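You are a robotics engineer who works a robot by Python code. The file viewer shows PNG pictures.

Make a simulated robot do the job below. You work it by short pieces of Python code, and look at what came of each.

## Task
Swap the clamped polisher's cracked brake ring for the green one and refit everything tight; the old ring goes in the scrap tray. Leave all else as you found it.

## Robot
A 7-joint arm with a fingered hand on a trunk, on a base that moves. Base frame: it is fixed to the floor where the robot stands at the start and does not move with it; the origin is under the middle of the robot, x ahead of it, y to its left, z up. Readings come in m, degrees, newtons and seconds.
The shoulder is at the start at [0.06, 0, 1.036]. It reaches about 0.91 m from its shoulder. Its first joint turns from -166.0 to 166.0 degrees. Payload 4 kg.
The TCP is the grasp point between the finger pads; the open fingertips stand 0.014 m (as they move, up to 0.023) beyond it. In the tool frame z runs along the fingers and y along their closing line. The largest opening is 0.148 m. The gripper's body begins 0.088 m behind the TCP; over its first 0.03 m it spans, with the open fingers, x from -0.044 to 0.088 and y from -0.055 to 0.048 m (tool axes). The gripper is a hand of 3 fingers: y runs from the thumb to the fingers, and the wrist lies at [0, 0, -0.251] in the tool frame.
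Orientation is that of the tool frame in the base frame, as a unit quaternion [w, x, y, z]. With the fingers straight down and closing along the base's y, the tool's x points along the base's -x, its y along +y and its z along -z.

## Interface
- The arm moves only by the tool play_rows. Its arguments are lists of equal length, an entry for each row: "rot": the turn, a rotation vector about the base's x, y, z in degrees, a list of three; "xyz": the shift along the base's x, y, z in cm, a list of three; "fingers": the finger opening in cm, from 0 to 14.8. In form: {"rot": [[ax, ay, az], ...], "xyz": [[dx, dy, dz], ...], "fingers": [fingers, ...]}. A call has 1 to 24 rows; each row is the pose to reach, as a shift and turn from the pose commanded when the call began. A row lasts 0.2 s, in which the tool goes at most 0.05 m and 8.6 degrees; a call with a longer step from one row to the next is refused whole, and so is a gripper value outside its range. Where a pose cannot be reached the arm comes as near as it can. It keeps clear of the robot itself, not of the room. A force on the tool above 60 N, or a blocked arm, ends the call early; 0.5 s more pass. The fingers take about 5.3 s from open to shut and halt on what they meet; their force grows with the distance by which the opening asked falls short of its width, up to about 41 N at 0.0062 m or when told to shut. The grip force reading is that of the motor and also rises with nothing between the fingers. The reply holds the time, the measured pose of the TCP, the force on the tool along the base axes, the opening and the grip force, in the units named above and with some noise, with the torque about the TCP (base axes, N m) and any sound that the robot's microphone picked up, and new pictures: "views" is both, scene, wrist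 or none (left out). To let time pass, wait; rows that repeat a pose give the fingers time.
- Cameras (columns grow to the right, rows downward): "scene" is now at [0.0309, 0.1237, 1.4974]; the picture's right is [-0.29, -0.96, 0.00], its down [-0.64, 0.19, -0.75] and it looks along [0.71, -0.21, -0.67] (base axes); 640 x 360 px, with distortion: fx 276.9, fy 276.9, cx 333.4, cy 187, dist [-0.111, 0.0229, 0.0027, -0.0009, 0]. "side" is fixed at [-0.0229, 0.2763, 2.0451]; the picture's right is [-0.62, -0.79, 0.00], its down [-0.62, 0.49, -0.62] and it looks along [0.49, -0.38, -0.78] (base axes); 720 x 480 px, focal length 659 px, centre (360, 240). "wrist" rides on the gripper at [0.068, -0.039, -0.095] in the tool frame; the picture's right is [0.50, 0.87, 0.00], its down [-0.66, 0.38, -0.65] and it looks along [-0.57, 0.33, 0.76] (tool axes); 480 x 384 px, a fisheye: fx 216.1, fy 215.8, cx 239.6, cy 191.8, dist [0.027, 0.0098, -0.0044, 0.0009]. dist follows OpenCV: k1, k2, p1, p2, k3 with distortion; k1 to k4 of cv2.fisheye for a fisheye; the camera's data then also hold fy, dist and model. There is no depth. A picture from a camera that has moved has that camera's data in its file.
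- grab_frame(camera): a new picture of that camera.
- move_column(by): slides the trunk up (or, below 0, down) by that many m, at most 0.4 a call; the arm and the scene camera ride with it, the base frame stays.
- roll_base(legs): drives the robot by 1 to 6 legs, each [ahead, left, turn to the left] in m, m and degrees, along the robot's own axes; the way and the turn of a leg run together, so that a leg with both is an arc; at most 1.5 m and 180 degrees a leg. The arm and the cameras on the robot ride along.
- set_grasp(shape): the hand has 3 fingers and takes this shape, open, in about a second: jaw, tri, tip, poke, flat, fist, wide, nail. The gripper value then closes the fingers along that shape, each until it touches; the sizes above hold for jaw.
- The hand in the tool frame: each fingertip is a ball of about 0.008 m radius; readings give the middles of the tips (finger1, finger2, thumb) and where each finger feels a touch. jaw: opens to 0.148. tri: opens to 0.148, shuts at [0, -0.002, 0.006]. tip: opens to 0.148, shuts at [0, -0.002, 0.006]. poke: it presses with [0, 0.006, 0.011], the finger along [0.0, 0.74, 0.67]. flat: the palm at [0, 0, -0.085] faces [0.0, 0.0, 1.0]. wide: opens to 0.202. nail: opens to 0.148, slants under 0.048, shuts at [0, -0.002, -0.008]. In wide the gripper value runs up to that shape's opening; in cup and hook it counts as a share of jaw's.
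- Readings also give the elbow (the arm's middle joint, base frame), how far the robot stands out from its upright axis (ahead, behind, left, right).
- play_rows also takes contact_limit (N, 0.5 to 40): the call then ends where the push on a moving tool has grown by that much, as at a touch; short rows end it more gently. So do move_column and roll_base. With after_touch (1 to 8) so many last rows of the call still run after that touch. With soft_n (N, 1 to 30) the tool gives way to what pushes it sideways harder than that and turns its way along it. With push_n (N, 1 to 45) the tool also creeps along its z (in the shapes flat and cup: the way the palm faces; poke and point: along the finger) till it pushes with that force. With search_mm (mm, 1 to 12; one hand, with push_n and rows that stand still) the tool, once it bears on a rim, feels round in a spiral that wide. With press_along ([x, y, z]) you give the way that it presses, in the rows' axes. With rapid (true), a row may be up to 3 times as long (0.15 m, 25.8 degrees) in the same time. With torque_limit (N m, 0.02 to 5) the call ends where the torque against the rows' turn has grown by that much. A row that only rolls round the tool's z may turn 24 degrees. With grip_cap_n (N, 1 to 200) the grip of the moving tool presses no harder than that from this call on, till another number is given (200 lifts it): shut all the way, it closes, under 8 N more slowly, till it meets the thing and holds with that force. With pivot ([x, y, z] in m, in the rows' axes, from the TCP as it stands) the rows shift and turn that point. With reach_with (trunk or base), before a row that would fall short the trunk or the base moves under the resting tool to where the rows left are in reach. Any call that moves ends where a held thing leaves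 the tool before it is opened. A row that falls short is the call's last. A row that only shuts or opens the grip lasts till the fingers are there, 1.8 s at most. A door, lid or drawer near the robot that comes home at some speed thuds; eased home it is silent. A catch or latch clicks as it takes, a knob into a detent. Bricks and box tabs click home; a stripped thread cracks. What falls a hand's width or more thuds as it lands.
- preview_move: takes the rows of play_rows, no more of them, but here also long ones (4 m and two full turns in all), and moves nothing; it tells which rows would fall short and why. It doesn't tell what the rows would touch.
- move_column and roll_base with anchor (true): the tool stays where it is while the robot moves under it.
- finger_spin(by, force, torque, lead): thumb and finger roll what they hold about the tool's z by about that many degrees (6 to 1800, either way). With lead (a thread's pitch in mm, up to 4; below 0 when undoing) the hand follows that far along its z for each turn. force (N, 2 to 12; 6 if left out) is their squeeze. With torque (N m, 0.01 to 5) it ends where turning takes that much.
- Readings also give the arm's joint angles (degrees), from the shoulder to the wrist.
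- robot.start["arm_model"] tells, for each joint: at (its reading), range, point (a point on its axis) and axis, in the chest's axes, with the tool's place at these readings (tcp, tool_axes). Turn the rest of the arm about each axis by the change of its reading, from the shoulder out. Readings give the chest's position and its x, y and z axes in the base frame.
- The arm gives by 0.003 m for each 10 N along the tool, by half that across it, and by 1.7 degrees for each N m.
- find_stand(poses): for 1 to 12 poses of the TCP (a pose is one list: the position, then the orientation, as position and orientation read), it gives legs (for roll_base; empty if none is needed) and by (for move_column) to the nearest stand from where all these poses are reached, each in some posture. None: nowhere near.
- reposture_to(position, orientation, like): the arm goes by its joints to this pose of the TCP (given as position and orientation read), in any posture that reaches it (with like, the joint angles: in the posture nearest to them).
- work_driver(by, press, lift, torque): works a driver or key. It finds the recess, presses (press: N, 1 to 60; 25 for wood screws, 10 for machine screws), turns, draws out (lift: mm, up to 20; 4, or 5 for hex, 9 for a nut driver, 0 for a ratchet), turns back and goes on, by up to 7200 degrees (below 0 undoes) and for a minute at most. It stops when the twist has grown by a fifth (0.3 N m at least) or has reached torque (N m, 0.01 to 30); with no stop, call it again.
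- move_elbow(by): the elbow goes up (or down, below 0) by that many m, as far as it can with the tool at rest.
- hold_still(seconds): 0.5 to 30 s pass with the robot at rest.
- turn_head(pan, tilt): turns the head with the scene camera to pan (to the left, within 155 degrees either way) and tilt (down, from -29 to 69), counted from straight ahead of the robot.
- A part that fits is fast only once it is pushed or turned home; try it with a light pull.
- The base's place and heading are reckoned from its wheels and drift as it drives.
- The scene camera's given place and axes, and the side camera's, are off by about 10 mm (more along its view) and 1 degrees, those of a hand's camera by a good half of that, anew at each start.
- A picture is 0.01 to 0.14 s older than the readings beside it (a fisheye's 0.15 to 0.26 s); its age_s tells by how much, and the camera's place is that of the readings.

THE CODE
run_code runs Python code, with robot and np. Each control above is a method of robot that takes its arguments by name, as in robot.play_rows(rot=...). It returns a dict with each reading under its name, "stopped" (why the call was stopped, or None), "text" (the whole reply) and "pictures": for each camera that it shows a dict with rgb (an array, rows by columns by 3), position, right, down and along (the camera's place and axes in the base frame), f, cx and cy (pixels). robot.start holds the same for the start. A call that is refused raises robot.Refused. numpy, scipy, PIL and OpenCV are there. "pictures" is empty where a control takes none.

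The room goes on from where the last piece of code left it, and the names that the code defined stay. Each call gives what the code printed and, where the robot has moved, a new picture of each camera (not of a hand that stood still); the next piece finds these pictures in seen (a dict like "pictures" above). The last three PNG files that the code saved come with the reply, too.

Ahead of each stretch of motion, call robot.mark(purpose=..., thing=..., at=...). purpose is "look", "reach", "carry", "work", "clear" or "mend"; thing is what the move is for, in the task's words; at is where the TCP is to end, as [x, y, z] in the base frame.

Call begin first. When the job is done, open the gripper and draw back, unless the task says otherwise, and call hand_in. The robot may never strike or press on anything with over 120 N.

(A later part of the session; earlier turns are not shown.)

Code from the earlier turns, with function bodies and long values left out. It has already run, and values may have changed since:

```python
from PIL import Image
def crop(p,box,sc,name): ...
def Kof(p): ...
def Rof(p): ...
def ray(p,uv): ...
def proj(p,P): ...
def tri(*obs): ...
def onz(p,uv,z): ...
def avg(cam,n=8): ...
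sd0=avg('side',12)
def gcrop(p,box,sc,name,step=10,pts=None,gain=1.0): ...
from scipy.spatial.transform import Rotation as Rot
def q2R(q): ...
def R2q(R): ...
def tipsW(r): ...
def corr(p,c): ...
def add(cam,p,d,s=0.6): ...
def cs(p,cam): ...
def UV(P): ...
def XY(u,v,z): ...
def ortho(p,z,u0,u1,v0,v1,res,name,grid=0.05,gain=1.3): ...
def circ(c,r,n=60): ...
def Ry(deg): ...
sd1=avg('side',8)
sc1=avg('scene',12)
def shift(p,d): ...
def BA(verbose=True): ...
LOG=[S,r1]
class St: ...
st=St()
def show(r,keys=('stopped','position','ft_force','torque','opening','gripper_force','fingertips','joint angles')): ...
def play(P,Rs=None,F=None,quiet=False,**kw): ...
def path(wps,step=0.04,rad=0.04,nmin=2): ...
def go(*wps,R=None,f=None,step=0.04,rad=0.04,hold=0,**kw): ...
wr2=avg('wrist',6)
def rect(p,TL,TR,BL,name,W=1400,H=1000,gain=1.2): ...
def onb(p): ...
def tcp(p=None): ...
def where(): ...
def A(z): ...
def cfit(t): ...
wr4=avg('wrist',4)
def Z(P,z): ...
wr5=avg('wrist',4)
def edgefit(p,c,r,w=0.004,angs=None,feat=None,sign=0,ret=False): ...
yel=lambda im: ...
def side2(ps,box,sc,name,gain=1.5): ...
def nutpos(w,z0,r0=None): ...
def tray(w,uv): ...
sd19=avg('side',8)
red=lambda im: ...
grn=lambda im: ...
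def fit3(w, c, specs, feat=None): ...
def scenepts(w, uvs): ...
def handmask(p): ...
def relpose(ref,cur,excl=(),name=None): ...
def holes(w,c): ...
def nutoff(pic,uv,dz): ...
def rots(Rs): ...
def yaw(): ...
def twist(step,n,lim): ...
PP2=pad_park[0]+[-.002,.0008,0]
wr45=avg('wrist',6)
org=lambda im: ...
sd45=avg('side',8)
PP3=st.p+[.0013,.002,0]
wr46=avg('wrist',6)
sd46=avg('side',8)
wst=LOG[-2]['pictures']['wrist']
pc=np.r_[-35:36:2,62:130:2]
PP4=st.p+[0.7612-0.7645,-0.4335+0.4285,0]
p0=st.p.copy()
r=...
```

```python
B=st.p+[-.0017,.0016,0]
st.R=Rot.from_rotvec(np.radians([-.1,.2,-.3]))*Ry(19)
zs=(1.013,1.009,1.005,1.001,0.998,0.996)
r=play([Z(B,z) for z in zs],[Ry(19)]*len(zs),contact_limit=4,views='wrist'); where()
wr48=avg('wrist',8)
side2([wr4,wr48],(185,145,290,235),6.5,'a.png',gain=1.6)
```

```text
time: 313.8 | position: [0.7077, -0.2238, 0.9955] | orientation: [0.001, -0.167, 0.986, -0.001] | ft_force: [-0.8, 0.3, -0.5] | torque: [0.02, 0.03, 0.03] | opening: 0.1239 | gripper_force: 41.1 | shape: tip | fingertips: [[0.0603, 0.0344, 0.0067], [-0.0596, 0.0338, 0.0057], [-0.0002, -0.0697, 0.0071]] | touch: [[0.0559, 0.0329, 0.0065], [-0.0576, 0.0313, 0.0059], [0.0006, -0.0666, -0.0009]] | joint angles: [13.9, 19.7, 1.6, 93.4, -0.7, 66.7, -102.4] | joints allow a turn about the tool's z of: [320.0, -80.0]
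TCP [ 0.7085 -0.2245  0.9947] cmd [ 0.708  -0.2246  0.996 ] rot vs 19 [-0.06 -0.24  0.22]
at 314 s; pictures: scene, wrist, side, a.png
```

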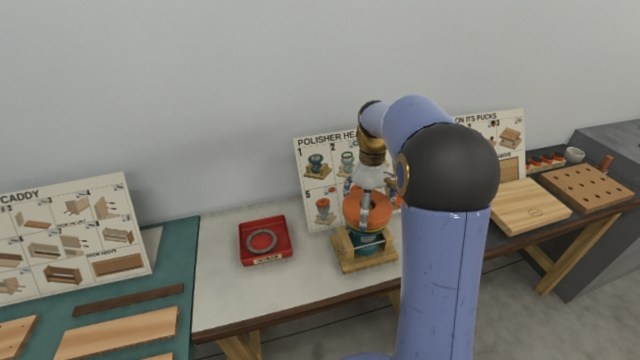

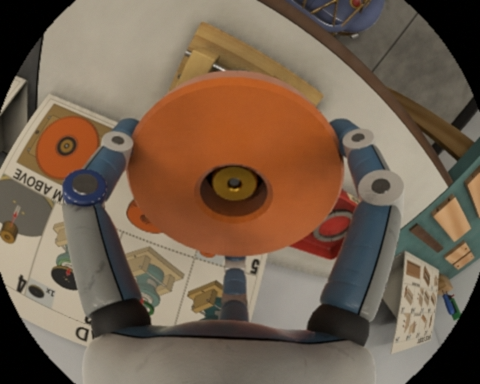

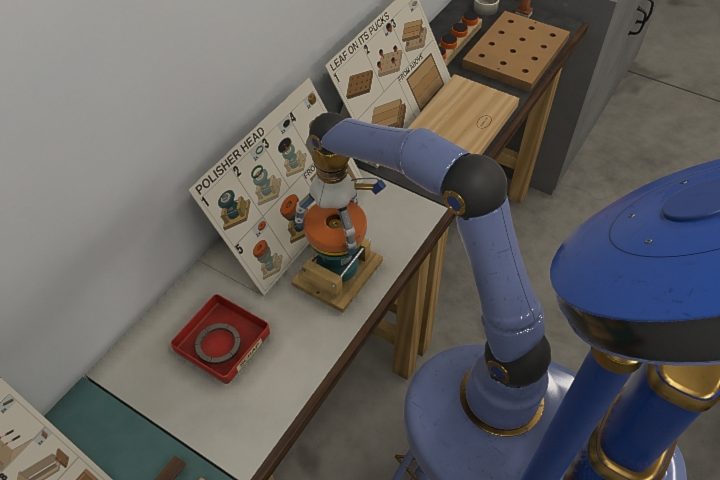

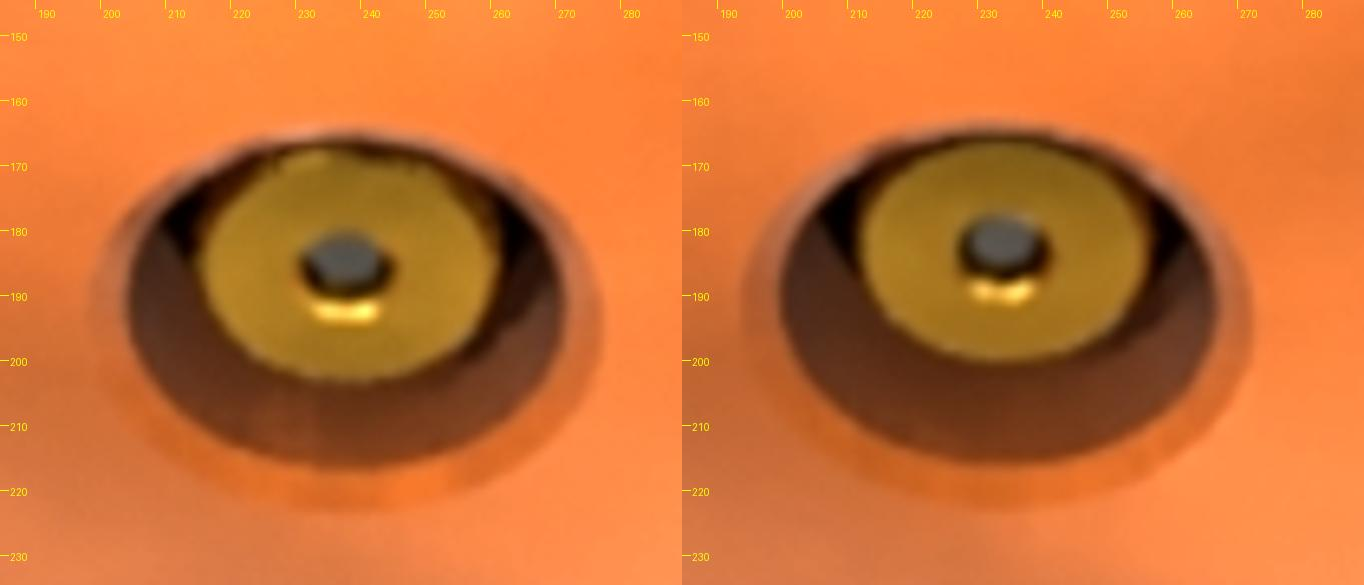

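```python
robot.mark(purpose='work',thing='polisher foam pad',at=Z(B,0.992).tolist())
r=play([Z(B,z) for z in (0.994,0.992,0.990,0.988,0.986,0.9845,0.9835,0.9835,0.9835)],contact_limit=30,views='wrist'); where()
wr49=avg('wrist',8)
side2([wr4,wr49],(185,145,290,235),6.5,'a.png',gain=1.6)
```

```text
time: 315.7 | position: [0.7081, -0.2246, 0.9927] | orientation: [0.003, -0.168, 0.986, -0.005] | ft_force: [-0.7, -0.7, 22.7] | mean force: [-0.13, -0.38, 22.25] | torque: [-0.32, 0.14, 0.04] | opening: 0.1245 | gripper_force: 41.0 | shape: tip | fingertips: [[0.0598, 0.034, 0.0059], [-0.0596, 0.0338, 0.0057], [-0.0002, -0.0697, 0.0071]] | touch: [[0.0559, 0.033, 0.0054], [-0.0563, 0.0317, 0.0065], [0.0008, -0.0658, -0.0013]] | joint angles: [13.7, 19.9, 1.6, 93.8, -1.2, 66.1, -102.0] | joints allow a turn about the tool's z of: [320.0, -80.0] | heard: snap
TCP [ 0.7073 -0.2245  0.9935] cmd [ 0.708  -0.2246  0.9835] rot vs 19 [-0.42 -0.43  0.24]
at 316 s; pictures: scene, wrist, side, a.png
```

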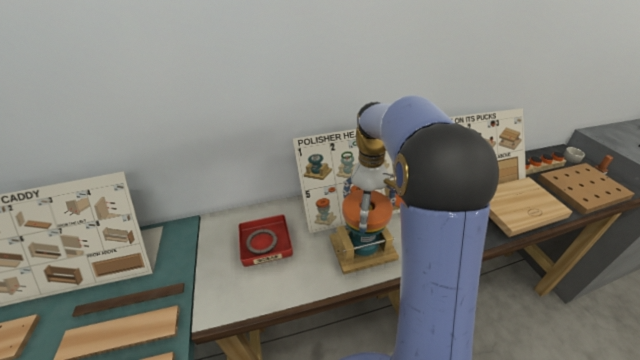

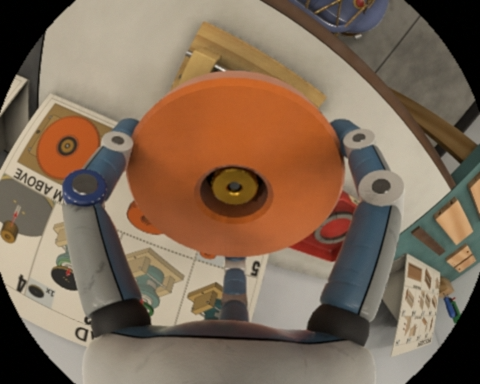

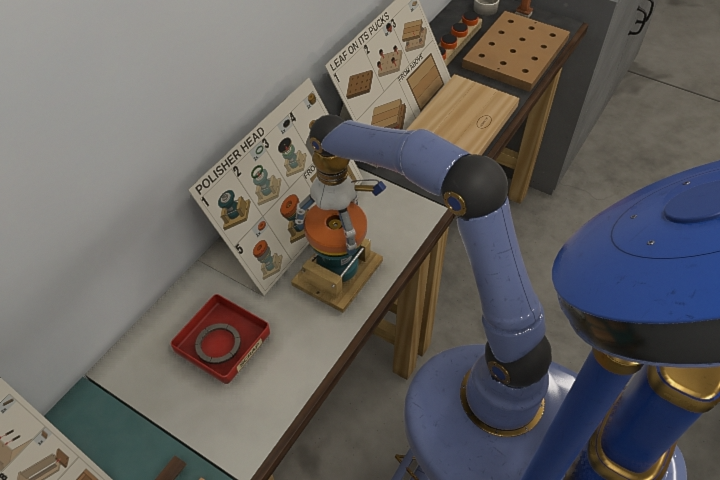

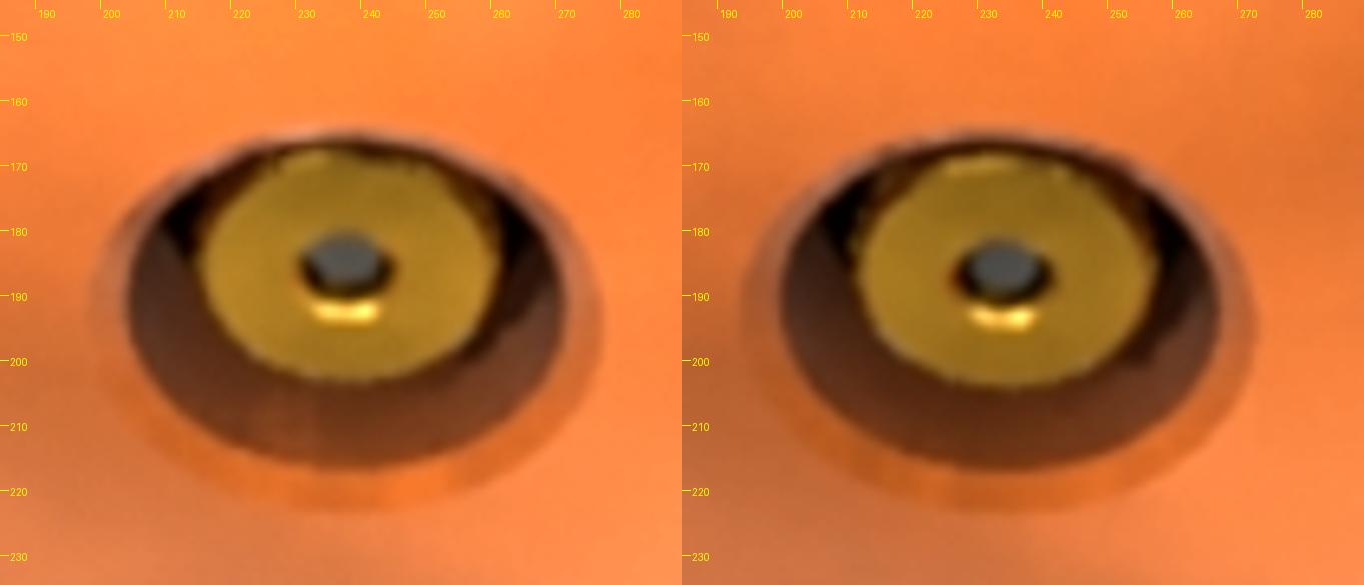

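```python
r=play([Z(B,z) for z in (0.988,0.992,0.9935,0.9945,0.9945,0.9945)],views='wrist'); where()
```

```text
time: 317.0 | position: [0.7085, -0.2255, 0.9939] | orientation: [0.001, -0.168, 0.986, -0.004] | ft_force: [-3.2, 0.8, -1.6] | mean force: [-3.74, -0.6, -2.0] | torque: [-0.22, 0.01, 0.03] | opening: 0.1242 | gripper_force: 40.9 | shape: tip | fingertips: [[0.0598, 0.034, 0.0059], [-0.0596, 0.0338, 0.0057], [-0.0002, -0.0697, 0.0071]] | touch: [[0.0563, 0.0334, 0.0058], [-0.0559, 0.0309, 0.0056], [0.0005, -0.0658, -0.0016]] | joint angles: [13.8, 19.8, 1.6, 93.6, -1.1, 66.5, -102.1] | joints allow a turn about the tool's z of: [320.0, -80.0]
TCP [ 0.7075 -0.225   0.993 ] cmd [ 0.708  -0.2246  0.9945] rot vs 19 [-0.43 -0.15  0.33]
at 317 s; pictures: scene, wrist, side
```

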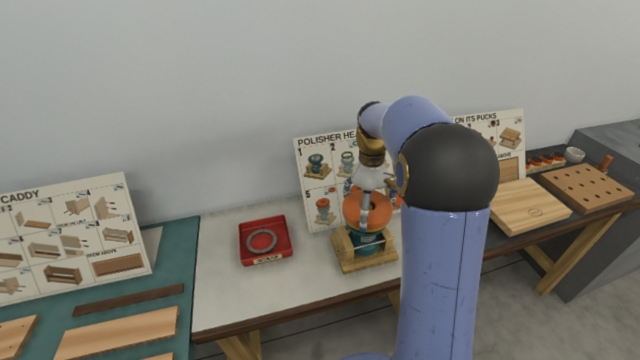

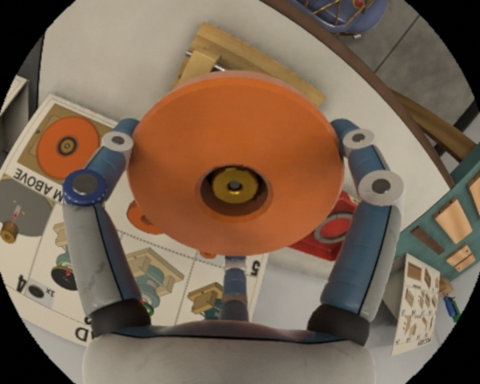

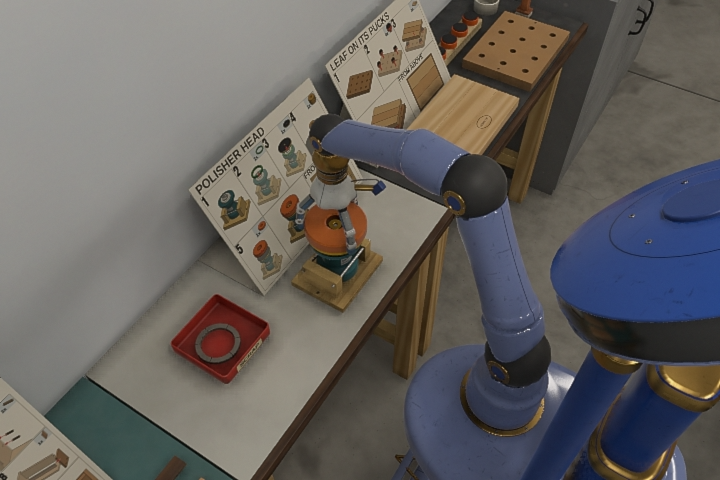

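```python
END=XY(-0.56,0.47,1.12)
robot.mark(purpose='clear',thing='polisher foam pad',at=END.tolist())
r=play([st.p]*2,F=14.8,views='wrist')
if r['opening']>0.143 and not r.get('touch'):
    r=go(Z(B,1.08),END,step=0.03,rad=0.035,views='wrist')
sdE=avg('side',10); scE=avg('scene',10); wrE=avg('wrist',6)
side2([sd0,sdE],(280,185,400,320),5.5,'a.png',gain=1.5)
side2([sc1,scE],(200,110,440,330),2.8,'b.png',gain=1.3)
d=np.abs(sdE['rgb'].astype(float)/sdE['rgb'][:200,:150].mean()-sd1['rgb'].astype(float)/sd1['rgb'][:200,:150].mean())*500
Image.fromarray(np.clip(d,0,255).astype(np.uint8)).resize((1080,720)).save('c.png')
print([ (x['time'],[l for l in x['text'].split('\n') if 'heard' in l]) for x in LOG if 'heard' in x['text']])
```

```text
time: 318.6 | position: [0.7087, -0.2248, 0.9953] | orientation: [0.001, -0.167, 0.986, 0.0] | ft_force: [-0.6, 0.2, -0.1] | mean force: [-1.14, -0.32, -0.61] | torque: [-0.01, -0.01, 0.02] | opening: 0.1482 | gripper_force: 0.1 | shape: tip | fingertips: [[0.0714, 0.0409, 0.006], [-0.071, 0.0409, 0.0058], [-0.0002, -0.0821, 0.0056]] | joint angles: [14.0, 19.8, 1.7, 93.5, -0.7, 66.5, -102.4] | joints allow a turn about the tool's z of: [320.0, -80.0]
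time: 321.3 | position: [0.6279, -0.3777, 1.1203] | orientation: [0.001, -0.167, 0.986, 0.0] | ft_force: [0.0, -0.3, 0.2] | torque: [0.04, 0.0, 0.01] | opening: 0.1482 | gripper_force: 0.1 | shape: tip | fingertips: [[0.0714, 0.0409, 0.006], [-0.071, 0.0409, 0.0058], [-0.0002, -0.0821, 0.0056]] | joint angles: [28.3, 4.6, -6.4, 91.3, 0.6, 83.8, -125.1] | joints allow a turn about the tool's z of: [300.0, -40.0]
[(10.5, ['heard: pop']), (315.7, ['heard: snap'])]
at 321 s; pictures: scene, wrist, side, a.png, b.png, c.png
```

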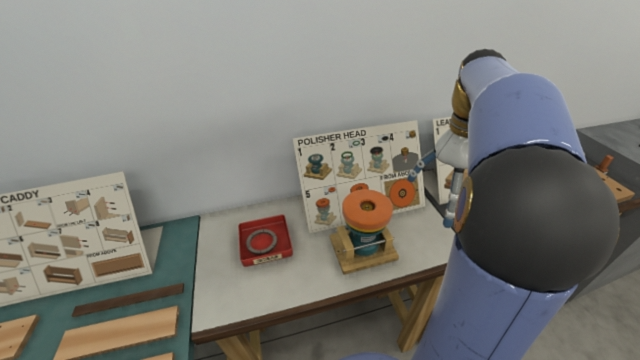

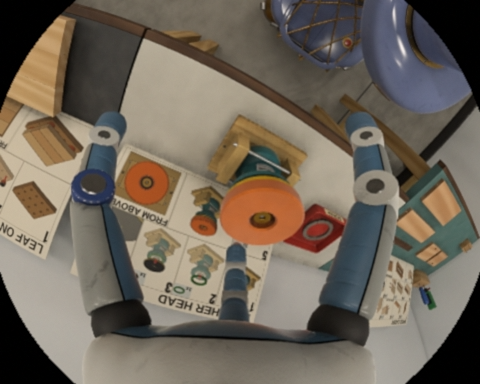

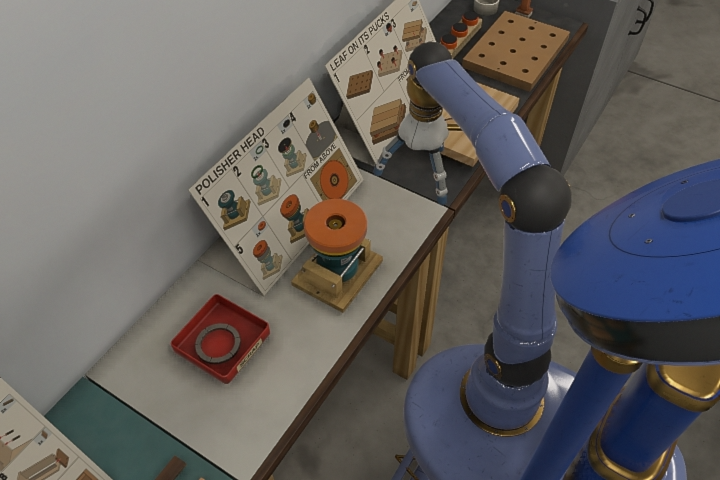

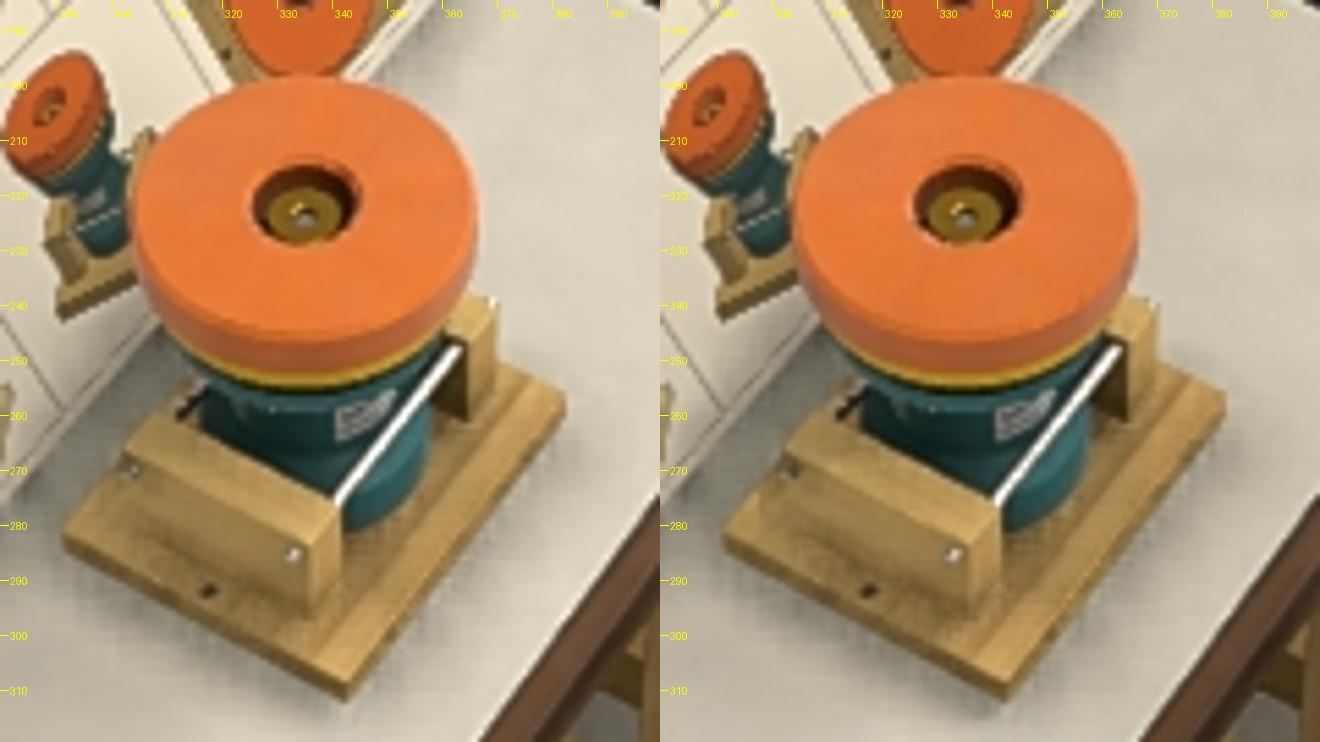

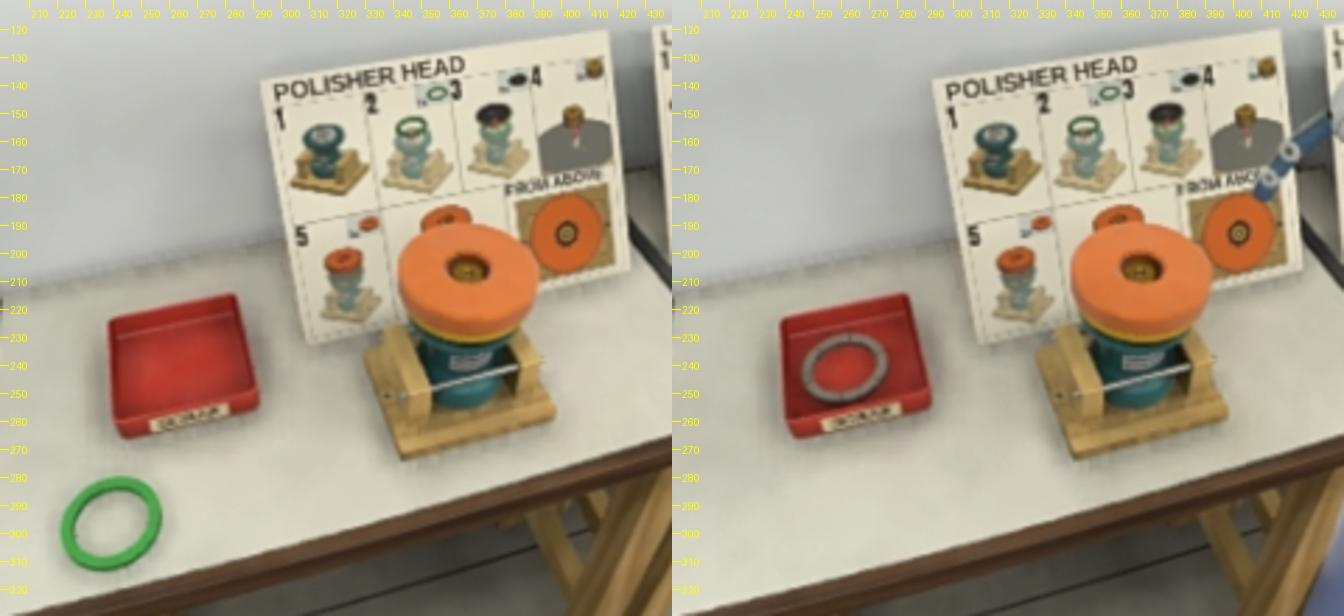

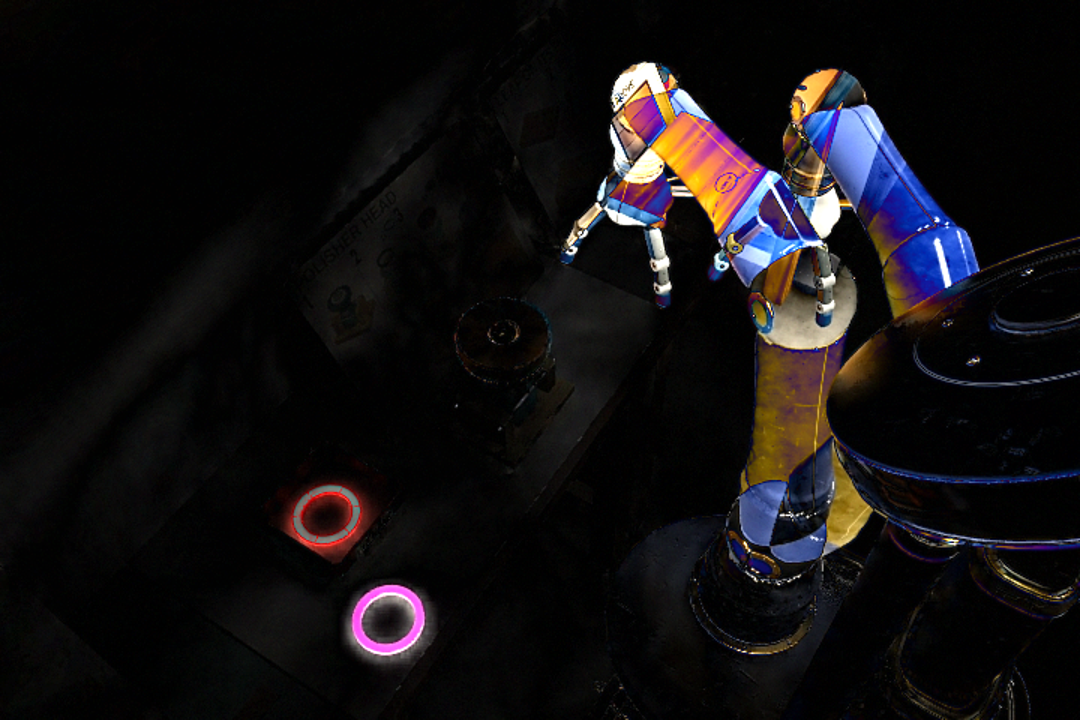

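Request:
hand_in()

```text
Handed in.
```

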